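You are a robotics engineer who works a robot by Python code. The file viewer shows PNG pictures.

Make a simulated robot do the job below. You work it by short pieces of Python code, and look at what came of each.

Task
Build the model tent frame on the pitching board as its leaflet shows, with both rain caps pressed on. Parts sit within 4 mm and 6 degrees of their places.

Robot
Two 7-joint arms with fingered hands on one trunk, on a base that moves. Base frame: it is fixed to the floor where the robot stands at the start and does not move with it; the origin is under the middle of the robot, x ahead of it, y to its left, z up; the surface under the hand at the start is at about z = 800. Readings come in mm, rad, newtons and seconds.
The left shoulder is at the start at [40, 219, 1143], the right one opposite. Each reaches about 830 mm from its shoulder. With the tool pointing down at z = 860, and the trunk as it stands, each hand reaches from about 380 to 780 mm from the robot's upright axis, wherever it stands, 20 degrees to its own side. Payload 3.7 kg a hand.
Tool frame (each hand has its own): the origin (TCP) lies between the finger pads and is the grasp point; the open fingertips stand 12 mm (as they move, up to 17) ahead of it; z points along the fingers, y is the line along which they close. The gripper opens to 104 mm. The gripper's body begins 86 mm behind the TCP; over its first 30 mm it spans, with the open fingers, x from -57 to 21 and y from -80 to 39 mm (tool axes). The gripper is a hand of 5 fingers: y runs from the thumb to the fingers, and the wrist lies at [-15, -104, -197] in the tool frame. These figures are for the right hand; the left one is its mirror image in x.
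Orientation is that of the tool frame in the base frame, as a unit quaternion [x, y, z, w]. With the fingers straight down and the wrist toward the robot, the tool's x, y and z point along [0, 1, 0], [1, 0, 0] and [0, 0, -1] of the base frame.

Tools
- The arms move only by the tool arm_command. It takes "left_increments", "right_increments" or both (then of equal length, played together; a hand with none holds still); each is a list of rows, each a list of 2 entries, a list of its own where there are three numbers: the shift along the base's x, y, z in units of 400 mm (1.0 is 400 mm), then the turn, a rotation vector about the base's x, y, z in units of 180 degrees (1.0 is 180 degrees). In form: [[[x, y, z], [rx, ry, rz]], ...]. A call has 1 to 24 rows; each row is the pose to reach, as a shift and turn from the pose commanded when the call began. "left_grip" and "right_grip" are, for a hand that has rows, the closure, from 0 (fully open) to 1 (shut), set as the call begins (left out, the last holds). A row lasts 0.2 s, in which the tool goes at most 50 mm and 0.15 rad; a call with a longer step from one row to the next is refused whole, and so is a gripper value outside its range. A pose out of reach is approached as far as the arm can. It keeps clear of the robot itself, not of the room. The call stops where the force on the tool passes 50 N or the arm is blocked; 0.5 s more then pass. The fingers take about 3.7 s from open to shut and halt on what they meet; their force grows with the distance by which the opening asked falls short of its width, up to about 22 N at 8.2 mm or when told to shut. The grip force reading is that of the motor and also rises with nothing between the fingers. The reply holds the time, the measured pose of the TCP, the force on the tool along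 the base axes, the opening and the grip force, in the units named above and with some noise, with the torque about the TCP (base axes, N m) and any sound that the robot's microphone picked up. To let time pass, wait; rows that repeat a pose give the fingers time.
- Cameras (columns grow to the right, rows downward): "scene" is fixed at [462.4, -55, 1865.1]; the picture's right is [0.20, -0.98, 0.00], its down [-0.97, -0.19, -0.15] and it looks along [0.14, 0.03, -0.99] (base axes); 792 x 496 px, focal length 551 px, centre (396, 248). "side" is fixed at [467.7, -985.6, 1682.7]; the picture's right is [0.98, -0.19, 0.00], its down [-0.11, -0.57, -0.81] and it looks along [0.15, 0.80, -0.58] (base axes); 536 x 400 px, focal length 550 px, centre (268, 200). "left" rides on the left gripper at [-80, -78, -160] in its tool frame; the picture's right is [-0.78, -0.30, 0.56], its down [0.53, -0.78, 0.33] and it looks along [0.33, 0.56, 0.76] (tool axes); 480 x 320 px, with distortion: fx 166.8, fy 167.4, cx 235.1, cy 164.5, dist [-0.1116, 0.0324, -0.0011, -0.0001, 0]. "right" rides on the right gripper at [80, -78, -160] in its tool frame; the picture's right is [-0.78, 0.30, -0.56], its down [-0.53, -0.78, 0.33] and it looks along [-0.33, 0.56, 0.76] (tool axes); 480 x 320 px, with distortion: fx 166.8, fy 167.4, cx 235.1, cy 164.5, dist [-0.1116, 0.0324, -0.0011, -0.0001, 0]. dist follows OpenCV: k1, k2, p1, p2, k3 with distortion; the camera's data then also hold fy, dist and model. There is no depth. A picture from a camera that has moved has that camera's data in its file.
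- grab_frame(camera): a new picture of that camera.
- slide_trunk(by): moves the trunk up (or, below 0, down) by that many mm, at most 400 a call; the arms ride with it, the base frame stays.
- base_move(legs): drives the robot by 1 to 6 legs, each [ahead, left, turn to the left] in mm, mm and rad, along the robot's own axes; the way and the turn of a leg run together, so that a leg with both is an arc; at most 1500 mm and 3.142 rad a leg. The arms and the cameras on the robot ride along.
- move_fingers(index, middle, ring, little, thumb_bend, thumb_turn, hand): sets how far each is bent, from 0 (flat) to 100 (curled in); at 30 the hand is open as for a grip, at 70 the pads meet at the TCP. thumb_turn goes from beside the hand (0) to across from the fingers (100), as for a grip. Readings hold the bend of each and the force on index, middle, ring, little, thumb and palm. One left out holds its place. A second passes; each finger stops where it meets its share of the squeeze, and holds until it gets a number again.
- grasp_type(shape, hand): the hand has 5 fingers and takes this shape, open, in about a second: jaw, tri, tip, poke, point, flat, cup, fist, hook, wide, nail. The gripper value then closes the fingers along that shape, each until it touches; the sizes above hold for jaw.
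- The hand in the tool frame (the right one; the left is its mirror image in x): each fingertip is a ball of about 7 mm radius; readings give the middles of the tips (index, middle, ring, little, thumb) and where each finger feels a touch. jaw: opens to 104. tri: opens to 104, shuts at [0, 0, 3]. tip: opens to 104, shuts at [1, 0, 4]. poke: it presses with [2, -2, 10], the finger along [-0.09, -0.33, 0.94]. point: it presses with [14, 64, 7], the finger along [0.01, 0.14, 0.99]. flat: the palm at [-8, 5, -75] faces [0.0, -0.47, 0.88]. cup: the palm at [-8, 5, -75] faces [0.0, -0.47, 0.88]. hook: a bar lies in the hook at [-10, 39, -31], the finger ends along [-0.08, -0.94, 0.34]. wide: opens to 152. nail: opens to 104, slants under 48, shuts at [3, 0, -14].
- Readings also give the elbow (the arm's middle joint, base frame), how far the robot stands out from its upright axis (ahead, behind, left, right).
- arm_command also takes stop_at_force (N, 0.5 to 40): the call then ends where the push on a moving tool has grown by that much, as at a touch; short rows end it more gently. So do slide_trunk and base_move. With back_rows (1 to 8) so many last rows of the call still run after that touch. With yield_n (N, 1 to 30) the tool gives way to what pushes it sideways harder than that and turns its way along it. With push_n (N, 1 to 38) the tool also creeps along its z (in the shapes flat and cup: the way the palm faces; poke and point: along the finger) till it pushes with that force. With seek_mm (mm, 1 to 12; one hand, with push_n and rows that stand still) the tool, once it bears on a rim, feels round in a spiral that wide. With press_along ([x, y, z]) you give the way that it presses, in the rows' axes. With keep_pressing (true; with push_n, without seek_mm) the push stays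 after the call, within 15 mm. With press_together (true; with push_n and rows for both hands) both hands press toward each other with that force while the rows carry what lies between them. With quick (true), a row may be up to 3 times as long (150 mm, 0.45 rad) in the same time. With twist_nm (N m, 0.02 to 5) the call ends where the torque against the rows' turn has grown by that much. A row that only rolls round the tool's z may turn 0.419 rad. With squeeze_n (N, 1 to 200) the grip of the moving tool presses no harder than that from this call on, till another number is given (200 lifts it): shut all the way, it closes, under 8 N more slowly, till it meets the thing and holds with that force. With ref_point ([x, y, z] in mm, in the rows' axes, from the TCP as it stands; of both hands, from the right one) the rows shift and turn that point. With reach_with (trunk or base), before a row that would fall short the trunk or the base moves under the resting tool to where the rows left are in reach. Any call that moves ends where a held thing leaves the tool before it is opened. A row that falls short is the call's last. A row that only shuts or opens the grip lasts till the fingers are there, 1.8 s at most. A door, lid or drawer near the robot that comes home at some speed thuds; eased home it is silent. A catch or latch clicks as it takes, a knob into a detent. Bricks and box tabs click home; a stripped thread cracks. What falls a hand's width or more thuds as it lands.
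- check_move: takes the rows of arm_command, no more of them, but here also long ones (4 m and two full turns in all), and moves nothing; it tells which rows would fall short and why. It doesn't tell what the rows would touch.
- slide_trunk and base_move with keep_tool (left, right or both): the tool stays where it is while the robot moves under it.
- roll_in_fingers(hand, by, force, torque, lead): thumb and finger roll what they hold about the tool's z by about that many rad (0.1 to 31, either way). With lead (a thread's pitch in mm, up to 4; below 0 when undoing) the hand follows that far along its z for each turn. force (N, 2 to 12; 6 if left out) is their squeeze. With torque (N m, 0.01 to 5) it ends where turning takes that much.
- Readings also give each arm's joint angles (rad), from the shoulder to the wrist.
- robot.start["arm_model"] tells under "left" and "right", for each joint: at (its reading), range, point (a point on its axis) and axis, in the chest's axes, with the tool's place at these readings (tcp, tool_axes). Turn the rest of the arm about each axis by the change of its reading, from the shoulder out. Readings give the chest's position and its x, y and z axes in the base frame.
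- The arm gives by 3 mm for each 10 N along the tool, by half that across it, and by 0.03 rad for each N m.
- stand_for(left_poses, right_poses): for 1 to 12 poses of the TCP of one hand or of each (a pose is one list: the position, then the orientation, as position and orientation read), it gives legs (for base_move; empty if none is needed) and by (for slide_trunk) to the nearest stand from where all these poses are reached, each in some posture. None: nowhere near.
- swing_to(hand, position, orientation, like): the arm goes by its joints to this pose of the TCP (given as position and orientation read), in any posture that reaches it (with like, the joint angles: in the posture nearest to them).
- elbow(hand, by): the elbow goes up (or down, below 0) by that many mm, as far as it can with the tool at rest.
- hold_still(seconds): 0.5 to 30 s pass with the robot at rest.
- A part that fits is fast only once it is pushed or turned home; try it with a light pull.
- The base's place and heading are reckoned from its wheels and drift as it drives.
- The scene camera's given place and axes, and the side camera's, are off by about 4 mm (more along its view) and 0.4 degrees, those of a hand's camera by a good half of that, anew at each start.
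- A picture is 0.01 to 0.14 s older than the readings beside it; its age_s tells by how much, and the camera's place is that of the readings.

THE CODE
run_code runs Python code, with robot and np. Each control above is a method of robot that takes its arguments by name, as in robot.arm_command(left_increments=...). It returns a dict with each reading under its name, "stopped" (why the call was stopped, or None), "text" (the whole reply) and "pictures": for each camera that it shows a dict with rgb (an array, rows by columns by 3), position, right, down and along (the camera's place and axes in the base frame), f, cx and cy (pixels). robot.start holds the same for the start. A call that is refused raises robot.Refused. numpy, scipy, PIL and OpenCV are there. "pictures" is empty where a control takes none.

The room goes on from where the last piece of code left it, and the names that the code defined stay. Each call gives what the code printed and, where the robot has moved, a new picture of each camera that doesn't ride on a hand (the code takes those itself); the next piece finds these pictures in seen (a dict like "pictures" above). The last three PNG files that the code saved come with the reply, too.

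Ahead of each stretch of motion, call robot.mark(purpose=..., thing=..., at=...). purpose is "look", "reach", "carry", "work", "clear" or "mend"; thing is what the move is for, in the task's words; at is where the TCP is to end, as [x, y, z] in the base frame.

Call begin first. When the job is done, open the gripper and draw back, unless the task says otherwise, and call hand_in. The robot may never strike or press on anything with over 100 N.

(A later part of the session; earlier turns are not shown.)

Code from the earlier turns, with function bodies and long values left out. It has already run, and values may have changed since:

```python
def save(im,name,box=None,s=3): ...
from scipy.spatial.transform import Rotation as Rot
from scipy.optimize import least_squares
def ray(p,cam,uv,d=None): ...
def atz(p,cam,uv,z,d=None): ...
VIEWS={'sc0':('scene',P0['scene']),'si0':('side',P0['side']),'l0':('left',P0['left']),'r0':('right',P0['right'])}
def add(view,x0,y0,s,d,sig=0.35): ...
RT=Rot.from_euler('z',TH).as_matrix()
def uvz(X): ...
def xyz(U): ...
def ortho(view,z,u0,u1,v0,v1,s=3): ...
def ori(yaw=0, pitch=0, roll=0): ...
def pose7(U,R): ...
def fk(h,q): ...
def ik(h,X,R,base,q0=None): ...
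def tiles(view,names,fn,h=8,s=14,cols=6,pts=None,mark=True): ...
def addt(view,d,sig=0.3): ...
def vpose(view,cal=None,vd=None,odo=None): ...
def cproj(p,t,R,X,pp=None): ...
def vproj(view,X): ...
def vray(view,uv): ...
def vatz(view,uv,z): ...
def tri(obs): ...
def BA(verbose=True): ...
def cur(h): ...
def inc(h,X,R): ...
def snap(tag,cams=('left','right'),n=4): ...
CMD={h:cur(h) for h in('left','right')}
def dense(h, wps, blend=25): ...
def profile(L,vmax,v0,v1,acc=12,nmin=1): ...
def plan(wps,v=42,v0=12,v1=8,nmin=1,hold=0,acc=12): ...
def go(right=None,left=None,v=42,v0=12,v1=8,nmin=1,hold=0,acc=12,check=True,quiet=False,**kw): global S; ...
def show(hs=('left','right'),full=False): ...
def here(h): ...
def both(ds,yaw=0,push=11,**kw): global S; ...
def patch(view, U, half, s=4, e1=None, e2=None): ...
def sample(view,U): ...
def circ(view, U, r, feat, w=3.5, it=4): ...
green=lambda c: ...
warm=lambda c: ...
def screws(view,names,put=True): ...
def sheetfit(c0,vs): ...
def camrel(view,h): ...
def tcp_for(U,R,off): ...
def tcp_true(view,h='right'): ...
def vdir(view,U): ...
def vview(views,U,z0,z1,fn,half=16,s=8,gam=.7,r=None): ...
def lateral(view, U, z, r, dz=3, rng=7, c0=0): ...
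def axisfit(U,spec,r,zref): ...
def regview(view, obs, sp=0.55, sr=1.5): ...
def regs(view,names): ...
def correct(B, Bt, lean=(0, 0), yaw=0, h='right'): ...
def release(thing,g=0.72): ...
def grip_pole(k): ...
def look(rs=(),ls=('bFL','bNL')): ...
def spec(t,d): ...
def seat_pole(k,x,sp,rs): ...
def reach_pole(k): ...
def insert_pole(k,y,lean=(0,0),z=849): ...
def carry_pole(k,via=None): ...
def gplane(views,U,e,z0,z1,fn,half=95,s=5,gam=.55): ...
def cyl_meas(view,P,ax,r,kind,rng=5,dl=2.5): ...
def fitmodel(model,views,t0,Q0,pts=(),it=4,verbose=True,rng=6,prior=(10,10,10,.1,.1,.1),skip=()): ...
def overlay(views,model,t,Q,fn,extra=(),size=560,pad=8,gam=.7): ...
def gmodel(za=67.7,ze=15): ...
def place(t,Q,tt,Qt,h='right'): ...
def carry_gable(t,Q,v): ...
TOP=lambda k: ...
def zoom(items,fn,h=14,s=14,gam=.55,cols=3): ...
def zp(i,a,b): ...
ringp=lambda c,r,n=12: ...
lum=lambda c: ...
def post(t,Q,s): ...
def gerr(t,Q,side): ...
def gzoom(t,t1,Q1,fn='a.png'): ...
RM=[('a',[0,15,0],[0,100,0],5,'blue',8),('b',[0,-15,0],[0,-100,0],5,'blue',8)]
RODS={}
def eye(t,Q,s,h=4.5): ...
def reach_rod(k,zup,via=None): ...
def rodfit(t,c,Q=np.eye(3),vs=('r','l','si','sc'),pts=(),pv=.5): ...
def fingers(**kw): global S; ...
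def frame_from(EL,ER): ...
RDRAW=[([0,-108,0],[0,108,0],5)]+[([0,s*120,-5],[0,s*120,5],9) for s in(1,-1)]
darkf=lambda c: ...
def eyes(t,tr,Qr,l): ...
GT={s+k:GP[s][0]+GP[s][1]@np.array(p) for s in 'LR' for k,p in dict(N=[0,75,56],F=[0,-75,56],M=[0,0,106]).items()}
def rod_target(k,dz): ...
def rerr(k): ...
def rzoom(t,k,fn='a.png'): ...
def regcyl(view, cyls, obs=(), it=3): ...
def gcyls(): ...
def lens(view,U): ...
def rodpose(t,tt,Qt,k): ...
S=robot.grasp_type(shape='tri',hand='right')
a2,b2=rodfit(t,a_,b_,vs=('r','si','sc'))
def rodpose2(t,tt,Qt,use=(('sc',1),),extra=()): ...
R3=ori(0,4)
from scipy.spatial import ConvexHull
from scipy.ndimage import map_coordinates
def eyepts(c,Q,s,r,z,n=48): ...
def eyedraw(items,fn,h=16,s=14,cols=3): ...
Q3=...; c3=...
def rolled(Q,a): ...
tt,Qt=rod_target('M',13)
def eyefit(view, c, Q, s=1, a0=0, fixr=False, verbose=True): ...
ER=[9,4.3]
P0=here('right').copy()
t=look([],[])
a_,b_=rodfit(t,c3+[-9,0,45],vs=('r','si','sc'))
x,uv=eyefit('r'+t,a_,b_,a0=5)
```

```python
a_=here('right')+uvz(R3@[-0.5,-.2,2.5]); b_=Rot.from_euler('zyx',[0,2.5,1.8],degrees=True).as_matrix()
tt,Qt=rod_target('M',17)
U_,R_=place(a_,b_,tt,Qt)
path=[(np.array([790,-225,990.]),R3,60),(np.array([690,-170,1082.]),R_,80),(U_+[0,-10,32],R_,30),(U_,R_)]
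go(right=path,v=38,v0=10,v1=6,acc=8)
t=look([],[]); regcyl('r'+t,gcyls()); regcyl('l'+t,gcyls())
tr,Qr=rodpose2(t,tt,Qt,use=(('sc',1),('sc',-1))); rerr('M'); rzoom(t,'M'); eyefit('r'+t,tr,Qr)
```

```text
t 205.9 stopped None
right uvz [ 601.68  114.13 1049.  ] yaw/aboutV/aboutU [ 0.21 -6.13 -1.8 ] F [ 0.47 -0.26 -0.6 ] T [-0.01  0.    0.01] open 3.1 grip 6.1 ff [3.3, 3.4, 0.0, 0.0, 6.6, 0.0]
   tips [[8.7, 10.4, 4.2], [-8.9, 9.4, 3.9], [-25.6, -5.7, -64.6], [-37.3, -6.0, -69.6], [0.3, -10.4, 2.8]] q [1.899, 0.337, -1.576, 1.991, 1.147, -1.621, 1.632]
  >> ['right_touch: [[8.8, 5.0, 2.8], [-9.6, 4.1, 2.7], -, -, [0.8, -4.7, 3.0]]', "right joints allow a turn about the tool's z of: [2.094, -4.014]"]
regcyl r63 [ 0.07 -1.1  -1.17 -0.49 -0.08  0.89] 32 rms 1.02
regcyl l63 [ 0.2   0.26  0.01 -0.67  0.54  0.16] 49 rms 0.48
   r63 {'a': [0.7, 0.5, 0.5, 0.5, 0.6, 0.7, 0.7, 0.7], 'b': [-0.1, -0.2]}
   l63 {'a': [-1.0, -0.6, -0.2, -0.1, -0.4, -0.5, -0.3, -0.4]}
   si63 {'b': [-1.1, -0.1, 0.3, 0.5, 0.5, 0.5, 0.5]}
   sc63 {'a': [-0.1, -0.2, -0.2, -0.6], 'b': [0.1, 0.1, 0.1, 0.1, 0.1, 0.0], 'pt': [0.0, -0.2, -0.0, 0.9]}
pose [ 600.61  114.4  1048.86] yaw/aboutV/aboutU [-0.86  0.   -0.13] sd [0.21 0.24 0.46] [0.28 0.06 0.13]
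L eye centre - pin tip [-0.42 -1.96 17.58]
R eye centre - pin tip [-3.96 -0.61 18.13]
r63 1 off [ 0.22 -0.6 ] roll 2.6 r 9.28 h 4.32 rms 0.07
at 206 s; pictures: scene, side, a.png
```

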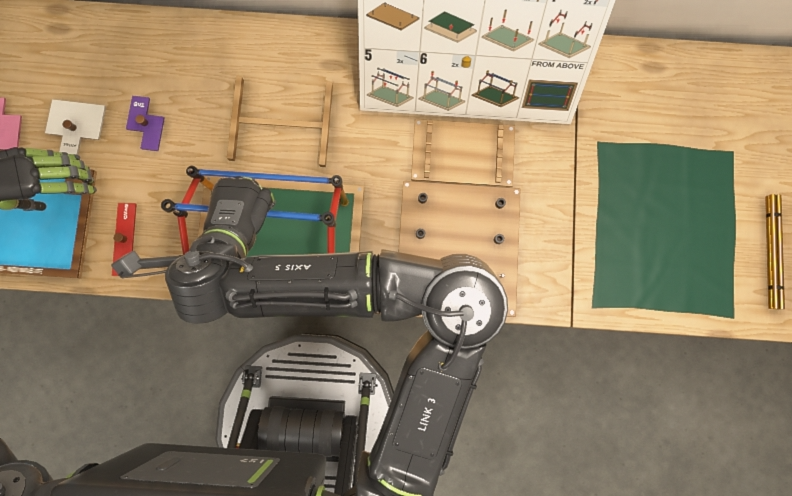

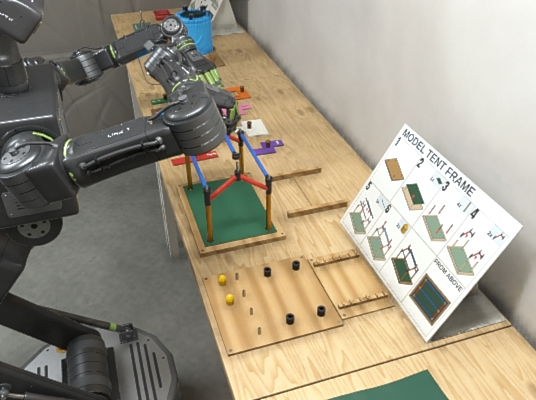

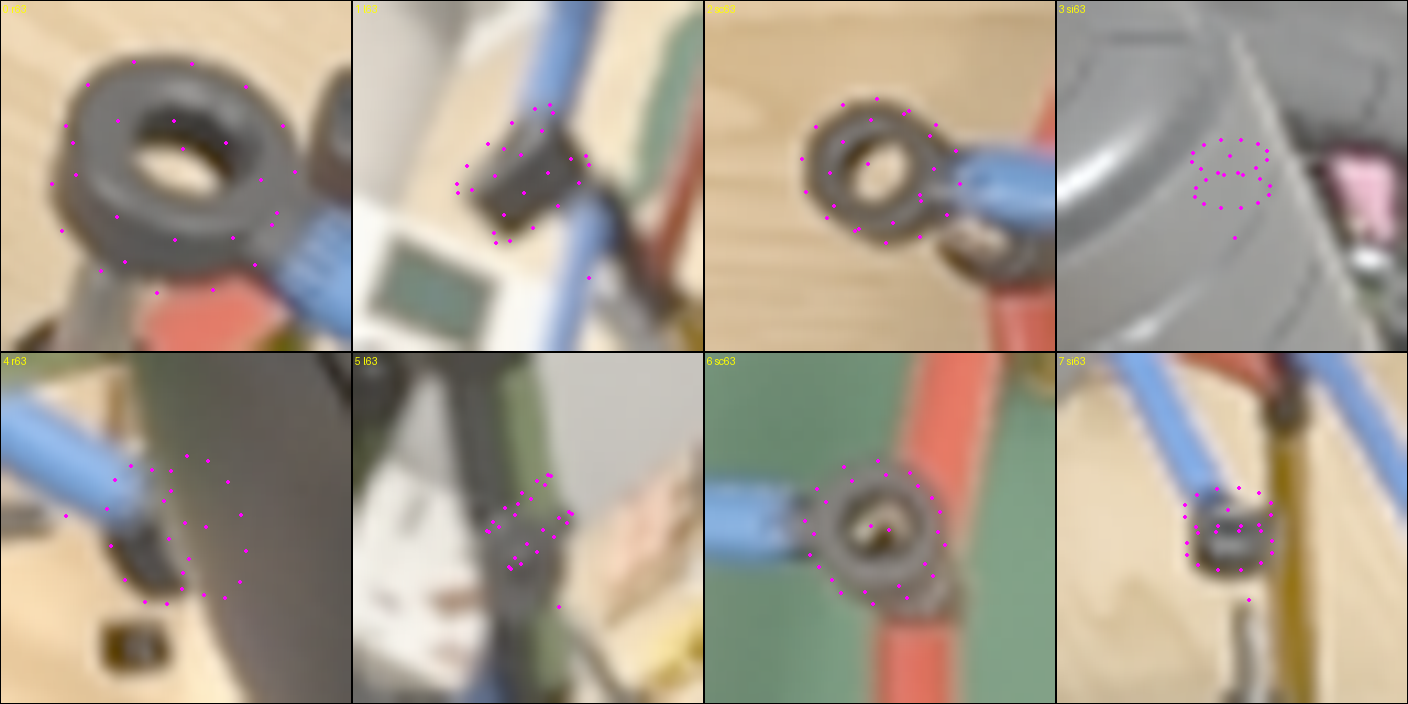

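```python
tt,Qt=rod_target('M',7)
U_,R_=place(tr,rolled(Qr,1.5),tt,Qt)
go(right=[(U_,R_)],v=6,v0=4,v1=3)
t=look([],[]); regcyl('r'+t,gcyls()); regcyl('l'+t,gcyls())
tr,Qr=rodpose2(t,tt,Qt); rerr('M'); rzoom(t,'M')
```

```text
t 207.0 stopped None
right uvz [ 604.27  116.91 1040.4 ] yaw/aboutV/aboutU [ 1.22 -7.84 -1.75] F [ 0.15 -0.42 -0.8 ] T [ 0.01 -0.02  0.01] open 2.9 grip 6.0 ff [2.8, 3.4, 0.0, 0.0, 6.3, 0.0]
   tips [[8.7, 10.4, 4.2], [-8.9, 9.4, 3.9], [-25.6, -5.7, -64.6], [-37.3, -6.0, -69.6], [0.3, -10.4, 2.8]] q [1.895, 0.335, -1.618, 2.014, 1.096, -1.592, 1.656]
  >> ['right_touch: [[8.8, 5.3, 3.3], [-8.4, 4.4, 3.1], -, -, [-0.3, -5.9, 2.7]]', "right joints allow a turn about the tool's z of: [1.92, -4.014]"]
regcyl r64 [ 0.81  0.17 -1.09 -1.09  0.32 -0.02] 32 rms 0.75
regcyl l64 [ 0.22  0.33  0.   -0.66  0.57  0.19] 48 rms 0.49
   r64 {'a': [0.4, 0.2, 0.1, 0.2, 0.2, 0.3, 0.3, 0.3], 'b': [-0.2, -0.3]}
   l64 {'a': [-1.1, -0.7, -0.1, 0.1, -0.2, -0.4, -0.5, -1.0]}
   si64 {'b': [-1.6, -0.2, 0.5, 0.5, 0.5, 0.5, 0.6, 0.6]}
   sc64 {'a': [-0.1, -0.3, -0.3, -0.5], 'b': [-0.0, -0.1, 0.0, -0.1, -0.1, -0.1], 'pt': [-0.0, 0.0]}
pose [ 603.16  115.97 1038.71] yaw/aboutV/aboutU [-0.7  0.  -0.9] sd [0.2  0.43 0.45] [0.38 0.06 0.14]
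L eye centre - pin tip [ 1.79 -0.4   5.84]
R eye centre - pin tip [-1.07  0.96  9.59]
at 207 s; pictures: scene, side, a.png
```

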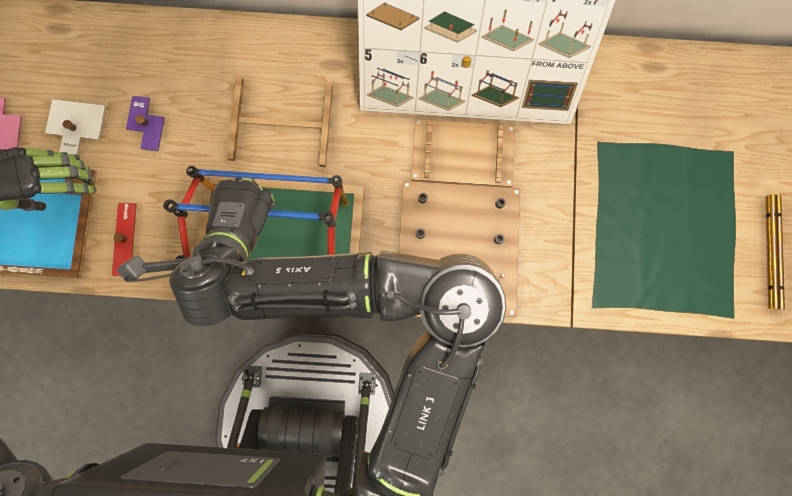

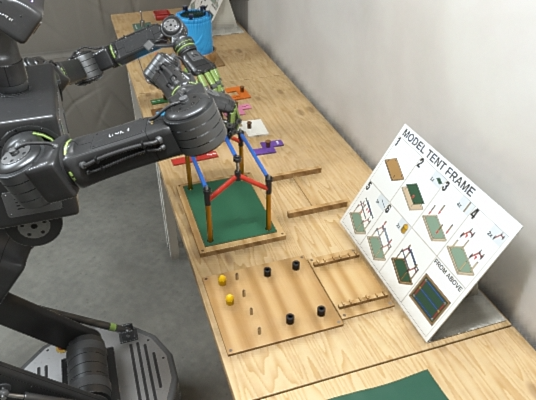

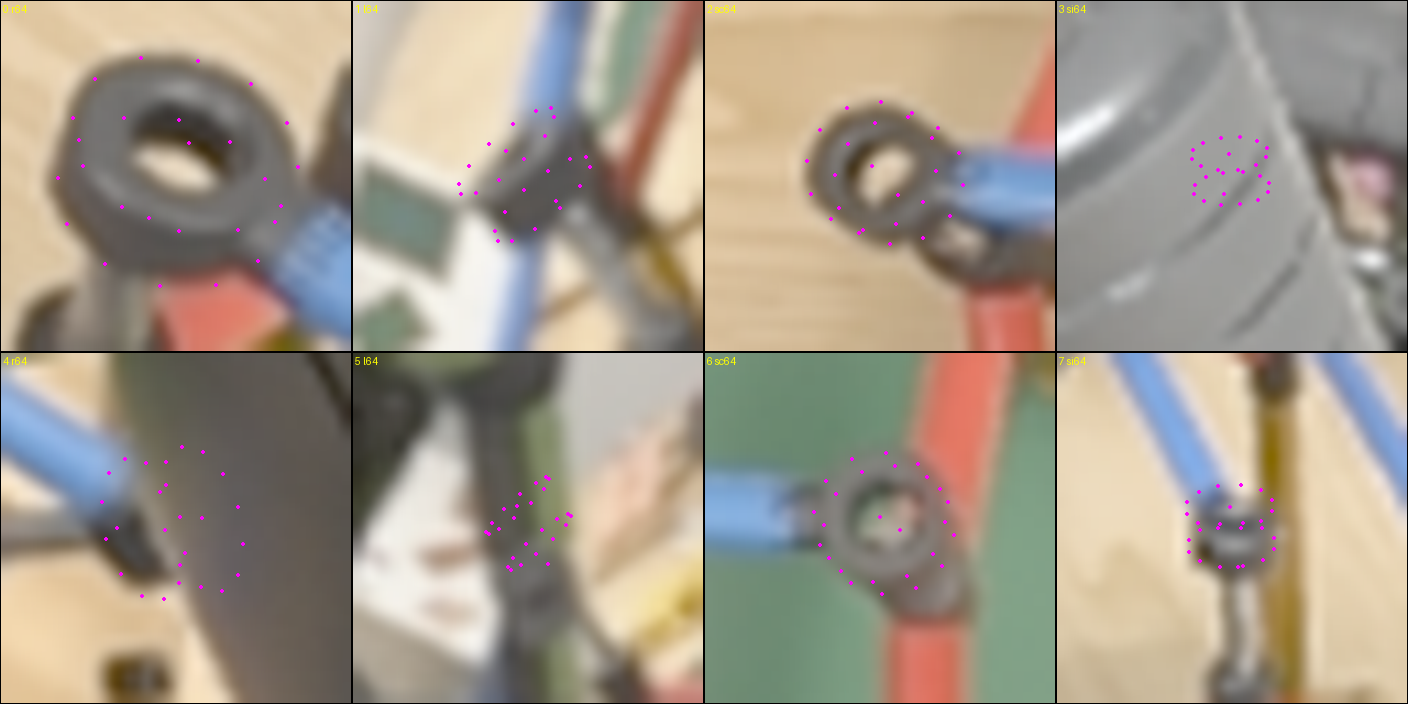

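```python
tt,Qt=rod_target('M',5)
Qe=Rot.from_euler('zyx',[-.5,0,-.55],degrees=True).as_matrix()
U_,R_=place(tr+[.2,0,0],Qe,tt,Qt)
go(right=[(U_,R_,1),(U_+[0,0,-26],R_)],v=3,v0=3,v1=2,stop_at_force=3)
t=look([],[]); regcyl('r'+t,gcyls()); regcyl('l'+t,gcyls())
tt,Qt=rod_target('M',-21)
tr,Qr=rodpose2(t,tt,Qt,use=()); rerr('M'); rzoom(t,'M')
```

```text
t 209.7 stopped None
right uvz [ 603.73  117.38 1010.8 ] yaw/aboutV/aboutU [ 1.93 -7.69 -1.46] F [0.01 0.1  0.4 ] T [-0.01  0.   -0.02] open 2.6 grip 6.0 ff [2.5, 2.9, 0.0, 0.1, 5.6, 0.0]
   tips [[8.7, 10.4, 4.2], [-8.9, 9.4, 3.9], [-25.6, -5.7, -64.6], [-37.3, -6.0, -69.6], [0.4, -9.7, 2.7]] q [1.841, 0.34, -1.653, 2.039, 1.026, -1.567, 1.686]
  >> ['right_touch: [[9.5, 4.8, 1.8], [-8.4, 5.2, 2.3], -, -, [-0.5, -4.9, 1.7]]', "right joints allow a turn about the tool's z of: [1.92, -4.189]"]
regcyl r65 [ 0.21 -0.39 -1.99 -0.43  0.26 -0.13] 30 rms 0.75
regcyl l65 [ 0.9  -0.01 -0.25 -0.86  0.15 -0.25] 41 rms 0.55
   r65 {'a': [0.3, 0.1, 0.2, 0.2, 0.2, 0.2, 0.2, 0.2], 'b': [0.0, 0.1]}
   l65 {'a': [-1.5, -1.4, -0.6, -0.3, -1.0, -0.5, -0.2, -0.6], 'b': [-1.1, -0.6, -0.3]}
   si65 {'b': [-1.2, 0.1, 0.3, 0.4, 0.4, 0.4, 0.3]}
   sc65 {'a': [-0.0, -0.1, -0.2, -0.2], 'b': [0.1, -0.1, -0.0, -0.2, -0.0, -0.2]}
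pose [ 603.41  115.69 1012.96] yaw/aboutV/aboutU [-0.35  0.   -0.69] sd [0.22 4.   0.44] [0.35 0.06 0.17]
L eye centre - pin tip [  1.31  -0.67 -19.49]
R eye centre - pin tip [ -0.09   0.67 -16.59]
at 210 s; pictures: scene, side, a.png
```

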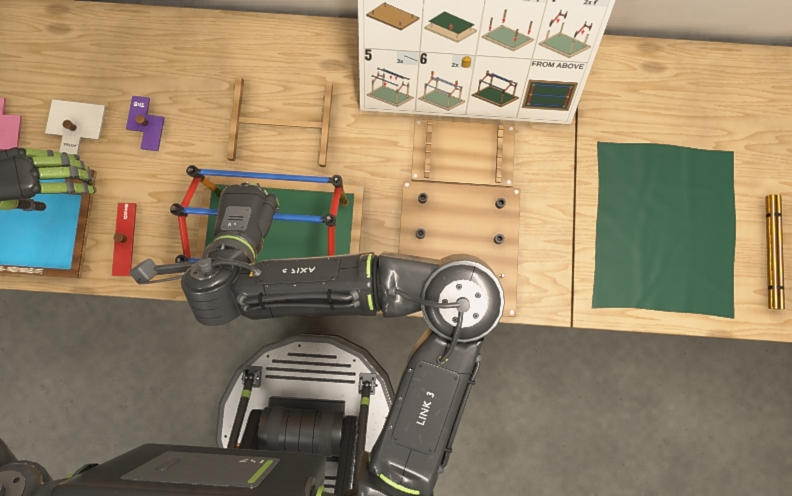

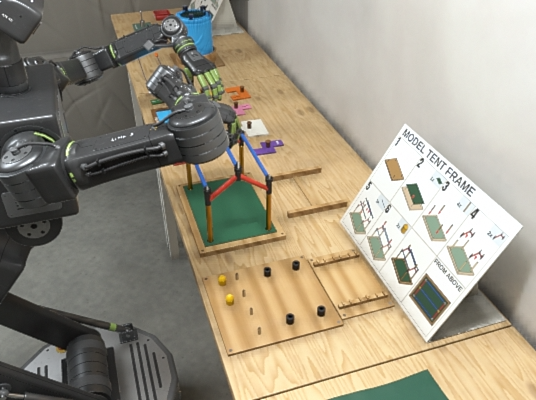

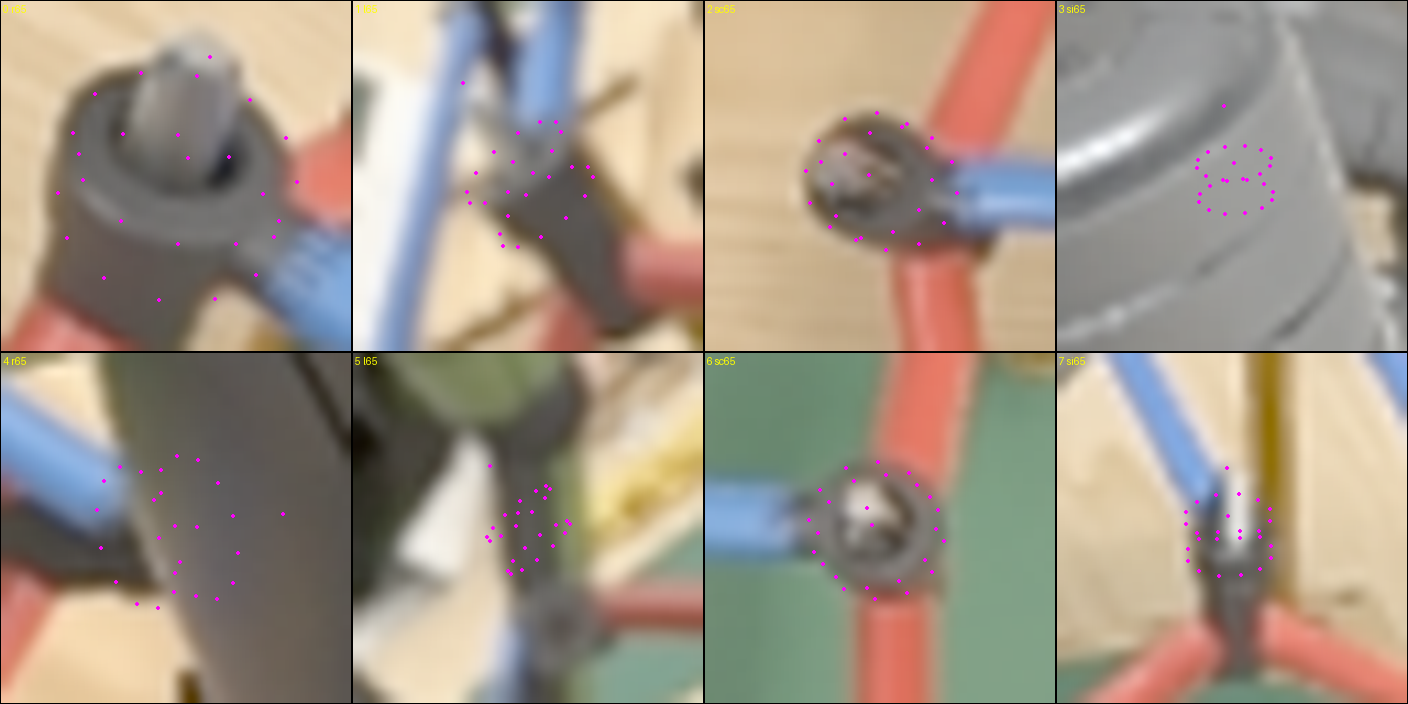

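```python
C1=np.array([510,-144,819.]);C2=np.array([510,-200,819.])
cand=[]
for v in VIEWS:
    if v[0]!='r' and v[0]!='l': continue
    try:
        p=uvz(vpose(v)[0]); uv=vproj(v,xyz(C1)); d=np.linalg.norm(p-C1); al=vpose(v)[1][:,2]@(xyz(C1)-vpose(v)[0])/d
        if 10<uv[0]<470 and 10<uv[1]<310 and d<380 and al>.4: cand.append((round(d),v,p.round(),uv.round()))
    except Exception as e: pass
cand.sort(key=lambda x:x[0])
for c in cand: print(c)
zoom([(c[1],[C1]) for c in cand[:12]],'a.png',h=20,s=8,cols=4)
zoom([(v,[C]) for C in(C1,C2) for v in('si65','sc58','sc62')],'b.png',h=14,s=14,cols=3)
```

```text
(233, 'r24', array([ 547., -144., 1050.]), array([ 99., 268.]))
(234, 'r23', array([ 547., -144., 1050.]), array([ 98., 268.]))
(256, 'r10', array([ 459.,  -85., 1063.]), array([185., 231.]))
(267, 'r8', array([ 501.,   46., 1007.]), array([271., 274.]))
(272, 'r7', array([502.,  61., 998.]), array([282., 275.]))
(278, 'r14', array([ 456., -143., 1092.]), array([152., 205.]))
(284, 'r25', array([ 544., -144., 1101.]), array([104., 260.]))
(286, 'r6', array([ 504.,   62., 1017.]), array([272., 274.]))
(287, 'r9', array([ 458.,  -84., 1094.]), array([179., 231.]))
(328, 'r32', array([ 504.,  -85., 1142.]), array([ 76., 283.]))
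(332, 'r22', array([ 424.,   60., 1066.]), array([252., 269.]))
(348, 'r31', array([ 507.,  -85., 1162.]), array([ 77., 279.]))
(359, 'r30', array([ 524.,  -93., 1174.]), array([ 83., 273.]))
(360, 'r21', array([ 421.,   62., 1101.]), array([241., 267.]))
at 210 s; pictures: a.png, b.png
```

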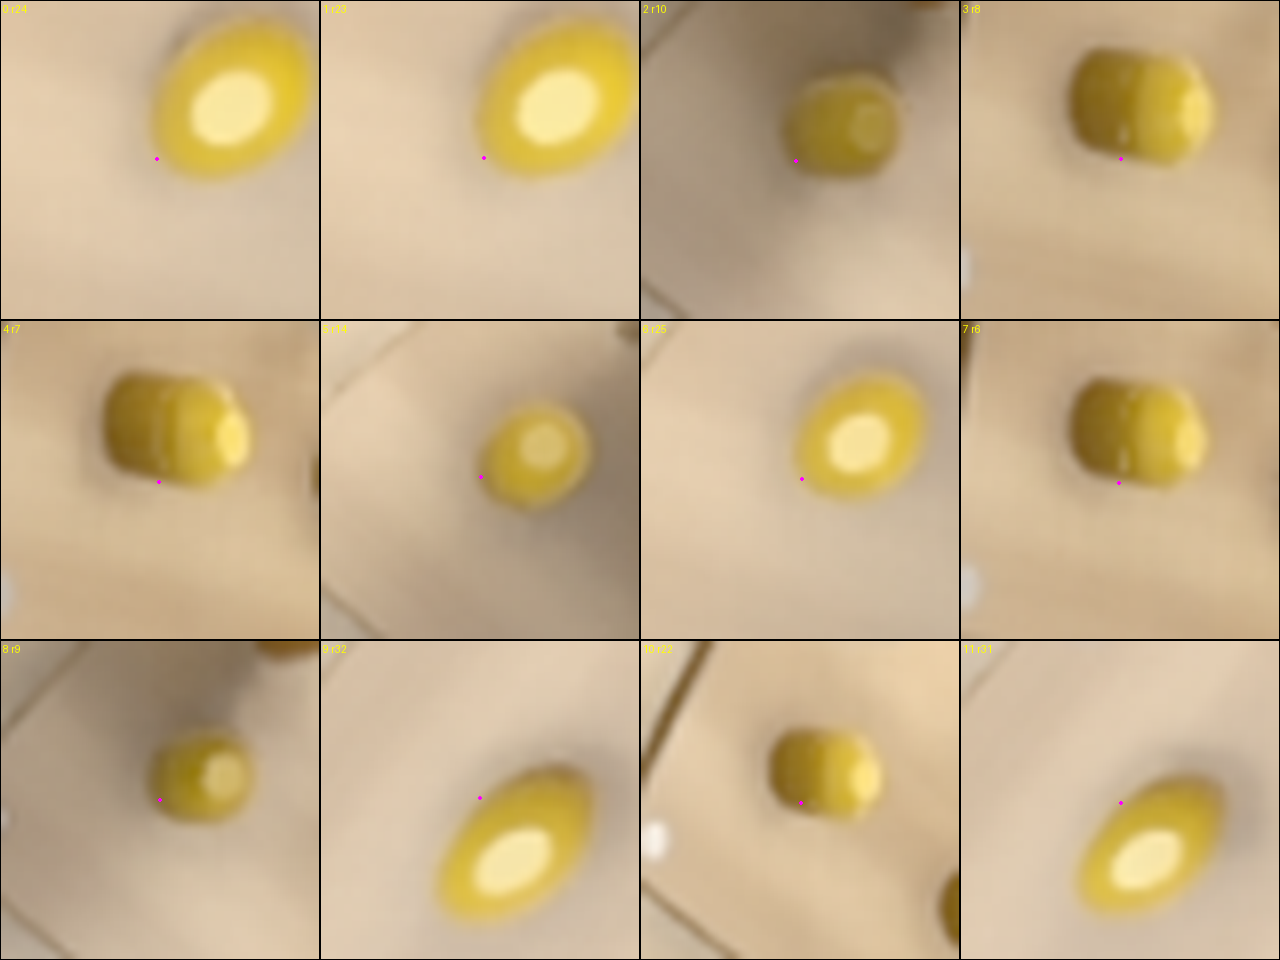

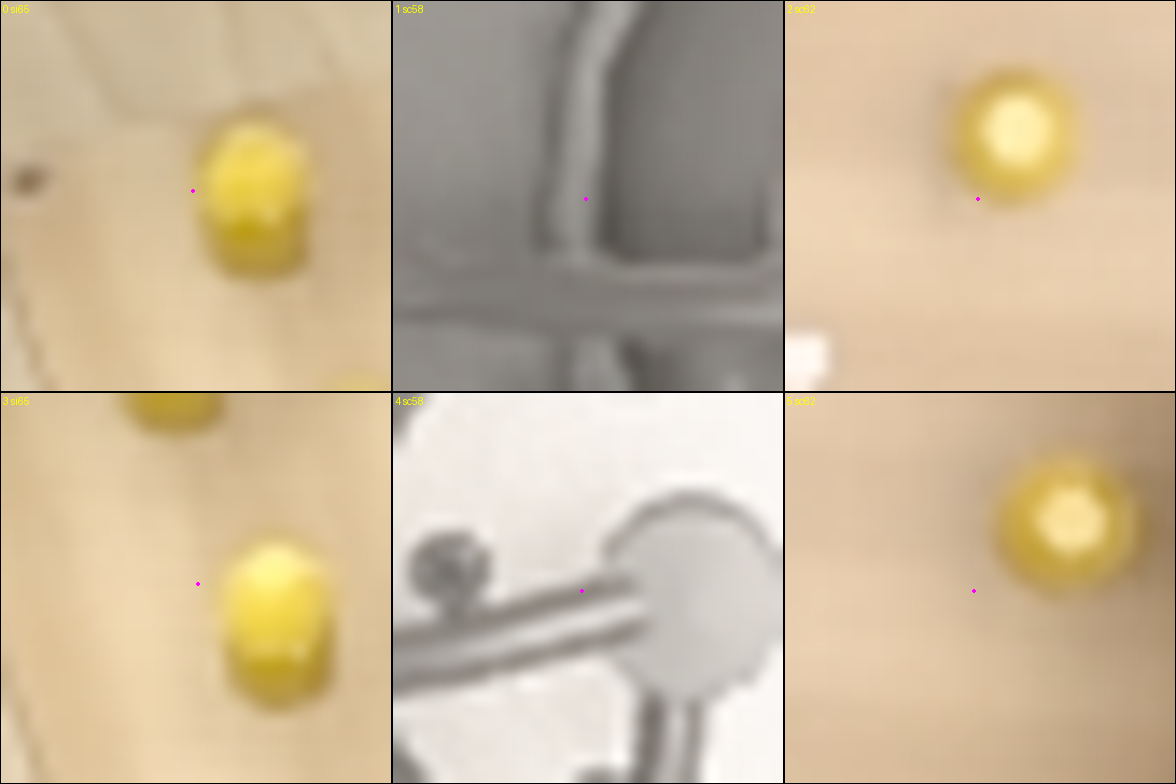

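```python
TH=np.linspace(0,2*np.pi,64,endpoint=False); CI=np.stack([np.cos(TH),np.sin(TH),0*TH],1)
def cappts(B,sh,ax=(0,0)):
    R_,h1,h2,r2=sh; Q=Rot.from_rotvec([-ax[1],ax[0],0]).as_matrix()
    return B+np.vstack([CI*R_,CI*R_+[0,0,h1],CI*r2+[0,0,h2]])@Q.T
def yel(view):
    im=VIEWS[view][1]['rgb'].astype(float); return ((im[...,0]+im[...,1])/2-im[...,2])/((im[...,0]+im[...,1])/2+12)
DD=np.stack([np.cos(np.linspace(0,2*np.pi,40,endpoint=False)),np.sin(np.linspace(0,2*np.pi,40,endpoint=False))],1)
def hullr(p,c0):
    eq=ConvexHull(p).equations; den=DD@eq[:,:2].T; return np.nanmin(-(eq[:,:2]@c0+eq[:,2])/np.where(den>1e-6,den,np.nan),1)
def capedges(v,P,w,off=0,mode='b'):
    p=vproj(v,xyz(P))+off; c0=p.mean(0); r0=hullr(p,c0); dd=np.linspace(-w,w,31); X=c0+DD[:,None]*(r0[:,None]+dd)[...,None]
    F=VIEWS[v][1]['rgb'][...,2].astype(float) if mode=='b' else -yel(v)*150
    I=map_coordinates(F,[X[...,1]-.5,X[...,0]-.5],order=3); g=np.maximum(np.diff(I,axis=1),0)**2
    return c0,r0+(g*(dd[1:]+dd[:-1])/2).sum(1)/(g.sum(1)+1e-9),np.sqrt(np.minimum(g.sum(1)/np.median(g.sum(1)),1))
def capfit(views,B,sh,fixshape=False,mode='b'):
    n=len(views); x=np.r_[B,sh,np.zeros(2*n)]
    for it in range(4):
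        E=[capedges(v,cappts(x[:3],x[3:7]),2.5 if it<2 else 1.6,x[7+2*i:9+2*i],mode) for i,v in enumerate(views)]
        def f(y):
            P=xyz(cappts(y[:3],y[3:7]))
            return np.concatenate([(hullr(vproj(v,P)+y[7+2*i:9+2*i],E[i][0])-E[i][1])*E[i][2] for i,v in enumerate(views)]+[y[7:]*np.repeat([3 if v[0]=='s' else 1 for v in views],2),(y[3:7]-sh)*(30 if fixshape else .02)])
        r=least_squares(f,x,loss='soft_l1',f_scale=.3); x=r.x
    print(x[:3],x[3:7],'rms %.2f'%np.sqrt(np.mean(r.fun[:40*n]**2)),dict(zip(views,x[7:].reshape(-1,2).round(1).tolist()))); return x
x1=capfit(['r24','r23','r8','r7','r6','r14','r25','r22','si65','sc62'],[520,-148,809],[9,20,27,4.5])
x2=capfit(['r24','r23','r8','r7','r6','r14','r25','r22','si65','sc62'],[520,-211,809],[9,20,27,4.5])
zoom([(v,list(cappts(x[:3],x[3:7])[::4])) for x in(x1,x2) for v in('r7','r23','si65','sc62')],'a.png',h=15,s=11,cols=4)
```

```text
[ 518.69 -148.03  808.7 ] [ 8.71 13.69 26.51  3.25] rms 0.19 {'r24': [0.1, 0.2], 'r23': [-0.0, 0.2], 'r8': [-0.0, -0.3], 'r7': [-0.2, -0.1], 'r6': [0.0, -0.2], 'r14': [0.1, -0.0], 'r25': [-0.2, 0.8], 'r22': [-0.1, -0.1], 'si65': [-0.1, -0.1], 'sc62': [0.1, -0.1]}
[ 519.5  -211.45  807.99] [ 8.58 14.71 27.59 -0.64] rms 0.21 {'r24': [-0.1, 0.1], 'r23': [-0.1, -0.1], 'r8': [0.2, -0.2], 'r7': [-0.2, -0.1], 'r6': [0.2, -0.1], 'r14': [-0.4, -0.0], 'r25': [-0.2, 0.7], 'r22': [-0.0, -0.1], 'si65': [0.1, -0.0], 'sc62': [0.1, 0.0]}
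at 210 s; pictures: a.png
```

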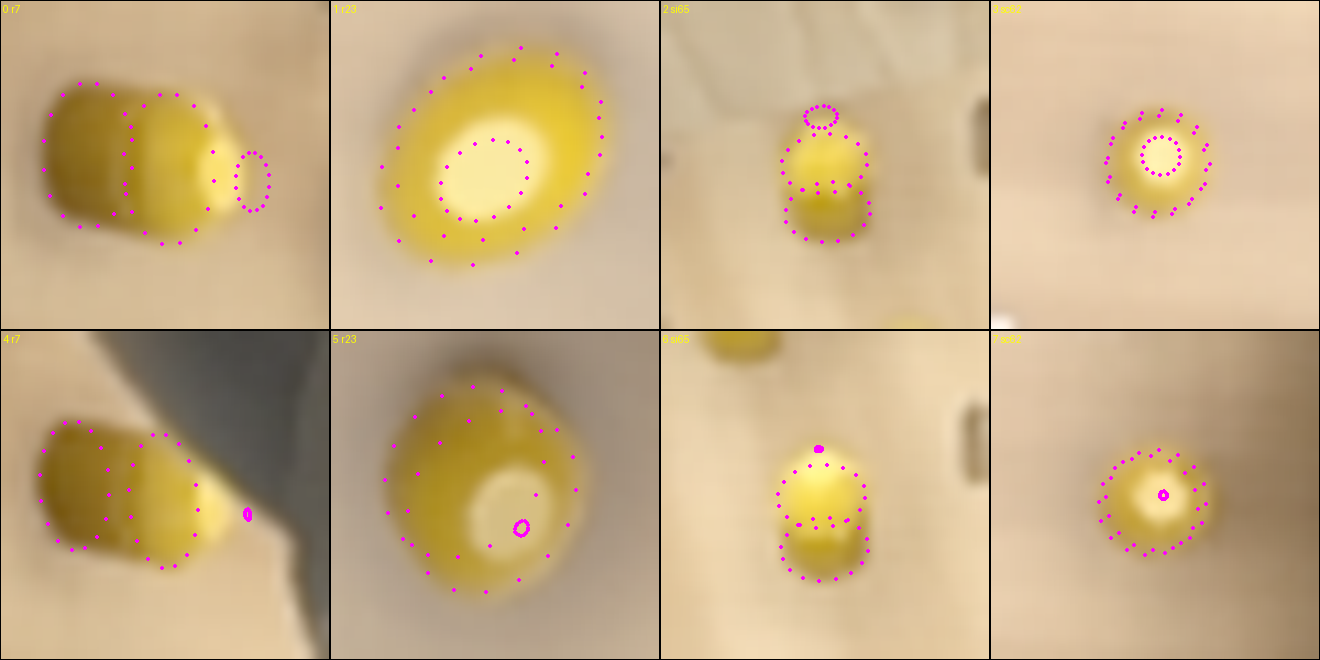

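```python
SH=np.array([8.9,15,22,4.5])
x1=capfit(['r24','r23','r8','r7','r6','r14','r25','r22','si65','sc62'],[518.7,-148,808.4],SH,True,'y')
x2=capfit(['r24','r23','r8','r14','r25','r22','si65','sc62'],[519.5,-211.5,808.4],SH,True,'y')
zoom([(v,list(cappts(x[:3],x[3:7])[::4])) for x in(x1,x2) for v in('r8','r23','si65','sc62')],'a.png',h=15,s=11,cols=4)
CAP1=np.r_[x1[:2],808.2]; CAP2=np.r_[x2[:2],808.2]
P0=here('right').copy()
def chk(wps):
    rows=[[((xyz(np.array(U,float))-CMD['right'][0])/400).tolist(),(Rot.from_matrix(R@CMD['right'][1].T).as_rotvec()/np.pi).tolist()] for U,R in wps]
    return robot.check_move(right_increments=rows)['text'].split('\nright fingertips')[0]
for yw in (0,10,20,30):
    Rc=ori(yw)
    print(yw,chk([(P0+[0,0,55],ori(0,5)),([570,-90,1065],ori(yw*.7)),(CAP1+[0,0,100],Rc),(CAP1+[0,0,12],Rc),(CAP1+[0,0,100],Rc),([560,-90,1065],Rc),(GT['LM']+[0,0,35],Rc),(GT['LM']+[0,0,-10],Rc),(GT['LM']+[0,0,35],Rc),([570,-90,1065],Rc),(CAP2+[0,0,100],Rc),(CAP2+[0,0,12],Rc),(CAP2+[0,0,100],Rc),(GT['RM']+[0,0,35],Rc),(GT['RM']+[0,0,-10],Rc)]))
```

```text
[ 518.93 -148.28  808.84] [ 8.67 15.   22.    4.5 ] rms 0.15 {'r24': [-0.0, 0.1], 'r23': [-0.1, 0.1], 'r8': [0.0, -0.1], 'r7': [-0.2, -0.0], 'r6': [0.1, -0.1], 'r14': [0.5, -0.1], 'r25': [-0.2, 0.6], 'r22': [0.0, -0.0], 'si65': [-0.1, -0.1], 'sc62': [0.1, -0.0]}
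[ 519.8  -211.65  808.55] [ 8.68 15.   22.    4.5 ] rms 0.19 {'r24': [-0.0, 0.1], 'r23': [-0.0, -0.0], 'r8': [0.0, -0.0], 'r14': [-0.4, -0.3], 'r25': [-0.1, 0.6], 'r22': [-0.0, -0.1], 'si65': [-0.0, -0.1], 'sc62': [0.2, -0.0]}
Traceback (most recent call last):
  File "code100", line 12, in <module>
    print(yw,chk([(P0+[0,0,55],ori(0,5)),([570,-90,1065],ori(yw*.7)),(CAP1+[0,0,100],Rc),(CAP1+[0,0,12],Rc),(CAP1+[0,0,100],Rc),([560,-90,1065],Rc),(GT['LM']+[0,0,35],Rc),(GT['LM']+[0,0,-10],Rc),(GT['LM']+[0,0,35],Rc),([570,-90,1065],Rc),(CAP2+[0,0,100],Rc),(CAP2+[0,0,12],Rc),(CAP2+[0,0,100],Rc),(GT['RM']+[0,0,35],Rc),(GT['RM']+[0,0,-10],Rc)]))
             ~~~^^^^^^^^^^^^^^^^^^^^^^^^^^^^^^^^^^^^^^^^^^^^^^^^^^^^^^^^^^^^^^^^^^^^^^^^^^^^^^^^^^^^^^^^^^^^^^^^^^^^^^^^^^^^^^^^^^^^^^^^^^^^^^^^^^^^^^^^^^^^^^^^^^^^^^^^^^^^^^^^^^^^^^^^^^^^^^^^^^^^^^^^^^^^^^^^^^^^^^^^^^^^^^^^^^^^^^^^^^^^^^^^^^^^^^^^^^^^^^^^^^^^^^^^^^^^^^^^^^^^^^^^^^^^^^^^^^^^^^^^^^^^^^^^^^^^^^^^^^^^^^^^^^^^^^^^^^^^^^^^^^^^^^^^^
  File "code100", line 9, in chk
    return robot.check_move(right_increments=rows)['text'].split('\nright fingertips')[0]
           ~~~~~~~~~~~~~~~~^^^^^^^^^^^^^^^^^^^^^^^
Refused: a shift or a turn must be a list of 3 entries
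at 210 s; pictures: a.png
```

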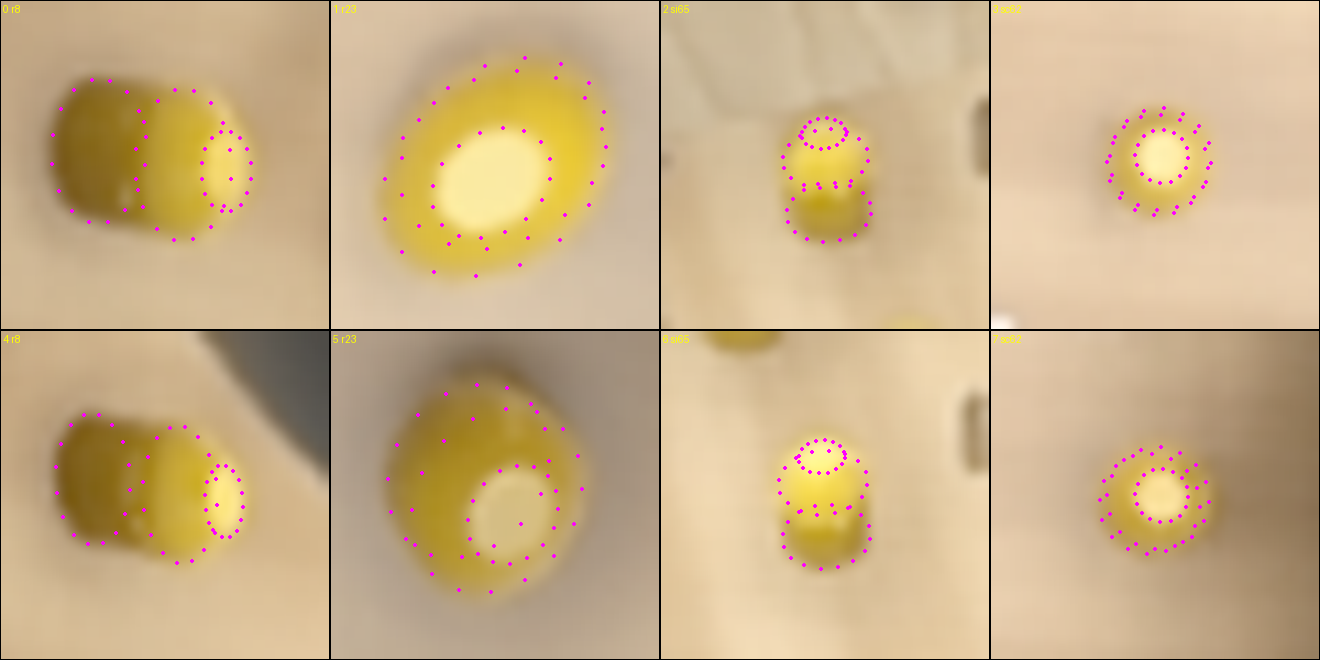

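```python
TH=float(np.arctan2(RT[1,0],RT[0,0])); print(np.degrees(TH), np.abs(ori(0,4)-R3).max())
for yw in (0,10,20,30):
    Rc=ori(yw)
    print(yw,chk([(P0+[0,0,55],ori(0,5)),([570,-90,1065],ori(yw*.7)),(CAP1+[0,0,100],Rc),(CAP1+[0,0,12],Rc),(CAP1+[0,0,100],Rc),([560,-90,1065],Rc),(GT['LM']+[0,0,35],Rc),(GT['LM']+[0,0,-10],Rc),(GT['LM']+[0,0,35],Rc),([570,-90,1065],Rc),(CAP2+[0,0,100],Rc),(CAP2+[0,0,12],Rc),(CAP2+[0,0,100],Rc),(GT['RM']+[0,0,35],Rc),(GT['RM']+[0,0,-10],Rc)]))
```

```text
7.6 0.0
0 every row is in reach
10 every row is in reach
20 every row is in reach
30 every row is in reach
at 210 s; pictures: scene, side
```

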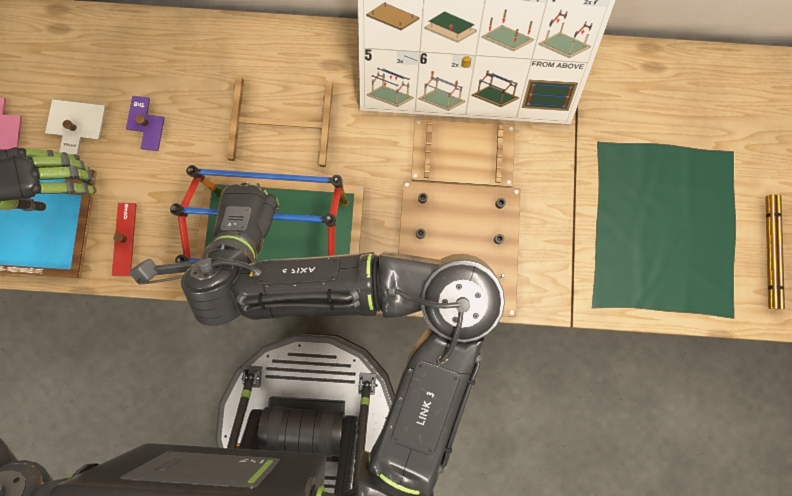

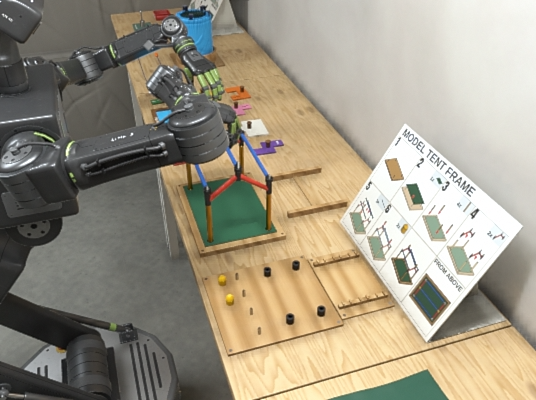

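```python
Rc=ori(12)
release('blue pole',0.83)
print(S['right_finger forces'])
TC=tcp_for(CAP1,Rc,[0,0.3,13.2]); print(TC)
robot.mark(purpose='reach',thing='rain cap',at=xyz(TC).tolist())
P0=here('right').copy()
go(right=[(P0+[-3,0,58],CMD['right'][1],30),(np.array([535,-135,1068.]),Rc,80),(TC+[0,0,70],Rc,30),(TC+[0,0,28],Rc)],v=42,v0=8,v1=6,right_grip=0.74)
t=look(['tNL'],[]); regcyl('l'+t,gcyls())
tt,Qt=rod_target('M',-21); tr,Qr=fitmodel(RM,[v+t for v in('l','si','sc')],tt,Qt,prior=(10,.5,10,.1,.001,.1),rng=4); rerr('M')
tt_,Rt_=tcp_true('r'+t); print(uvz(tt_),here('right'), Rt_.T@(xyz(CAP1)-tt_))
save(VIEWS['r'+t][1]['rgb'],'b.png',(0,0,480,320),2.5)
zoom([(v+t,list(cappts(CAP1,SH)[::4])) for v in('r','si')]+[(v+t,eye(tr,Qr,s)) for v,s in[('l',1),('si',1),('si',-1),('l',-1)]],'a.png',h=16,s=11,cols=3)
```

```text
>> ['left_mean force: [0.13, -0.37, -0.19]', 'right_mean force: [0.06, 0.06, -0.23]', "right joints allow a turn about the tool's z of: [1.92, -4.189]"]
[0.0, 0.0, 0.1, 0.0, 0.0, 0.1]
[ 518.64 -148.34  821.4 ]
t 215.3 stopped None
right uvz [ 518.96 -147.43  851.3 ] yaw/aboutV/aboutU [12.19  0.09 -0.07] F [-0.36  0.35  0.3 ] T [ 0.01  0.05 -0.01] open 24.5 grip 0.1 ff [0.1, 0.1, 0.1, 0.1, 0.0, 0.1]
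   tips [[9.4, 20.4, 4.5], [-8.9, 20.3, 3.9], [-24.8, -7.0, -56.1], [-36.9, -7.7, -62.6], [-0.1, -20.6, 3.3]] q [1.429, 1.417, -1.826, 2.395, 0.689, -0.93, 1.066]
  >> ["right joints allow a turn about the tool's z of: [1.92, -4.014]"]
  r66 tNL [ 0.52 -0.47]reg r66 [-0.41  0.05 -0.13 -0.12 -0.65  0.13] [-0.3  0. ]
regcyl l66 [ 1.4  -0.77 -0.26  0.19  0.69 -0.85] 43 rms 0.57
   l66 {'a': [0.5, 0.4, 0.5, 0.3, -0.6, -0.2, 0.2, -0.3], 'b': [-0.5, -0.2, 0.1, 0.1, 0.0, 0.3, 0.1, -0.1]}
   si66 {'a': [-0.2, -0.1, 0.1, -0.2, -0.6, -0.6, -0.2, 0.3], 'b': [0.2, 0.1, 0.1, 0.0, 0.1, 0.1, 0.1, 0.3]}
   sc66 {'a': [0.0, -0.0, 0.1, -0.0, 0.1, 0.0, 0.2, 0.0], 'b': [-0.0, -0.1, 0.0, -0.1, 0.0, -0.1, -0.0, -0.2]}
pose [ 603.2   115.69 1012.42] yaw/aboutV/aboutU [-0.06  0.   -0.02] sd [0.16 0.5  0.35] [0.3  0.06 0.14]
L eye centre - pin tip [  0.49  -0.66 -18.61]
R eye centre - pin tip [  0.3    0.66 -18.54]
[ 519.23 -147.56  851.  ] [ 518.64 -148.34  849.4 ] [-0.59 -0.2  42.8 ]
at 215 s; pictures: scene, side, b.png, a.png
```

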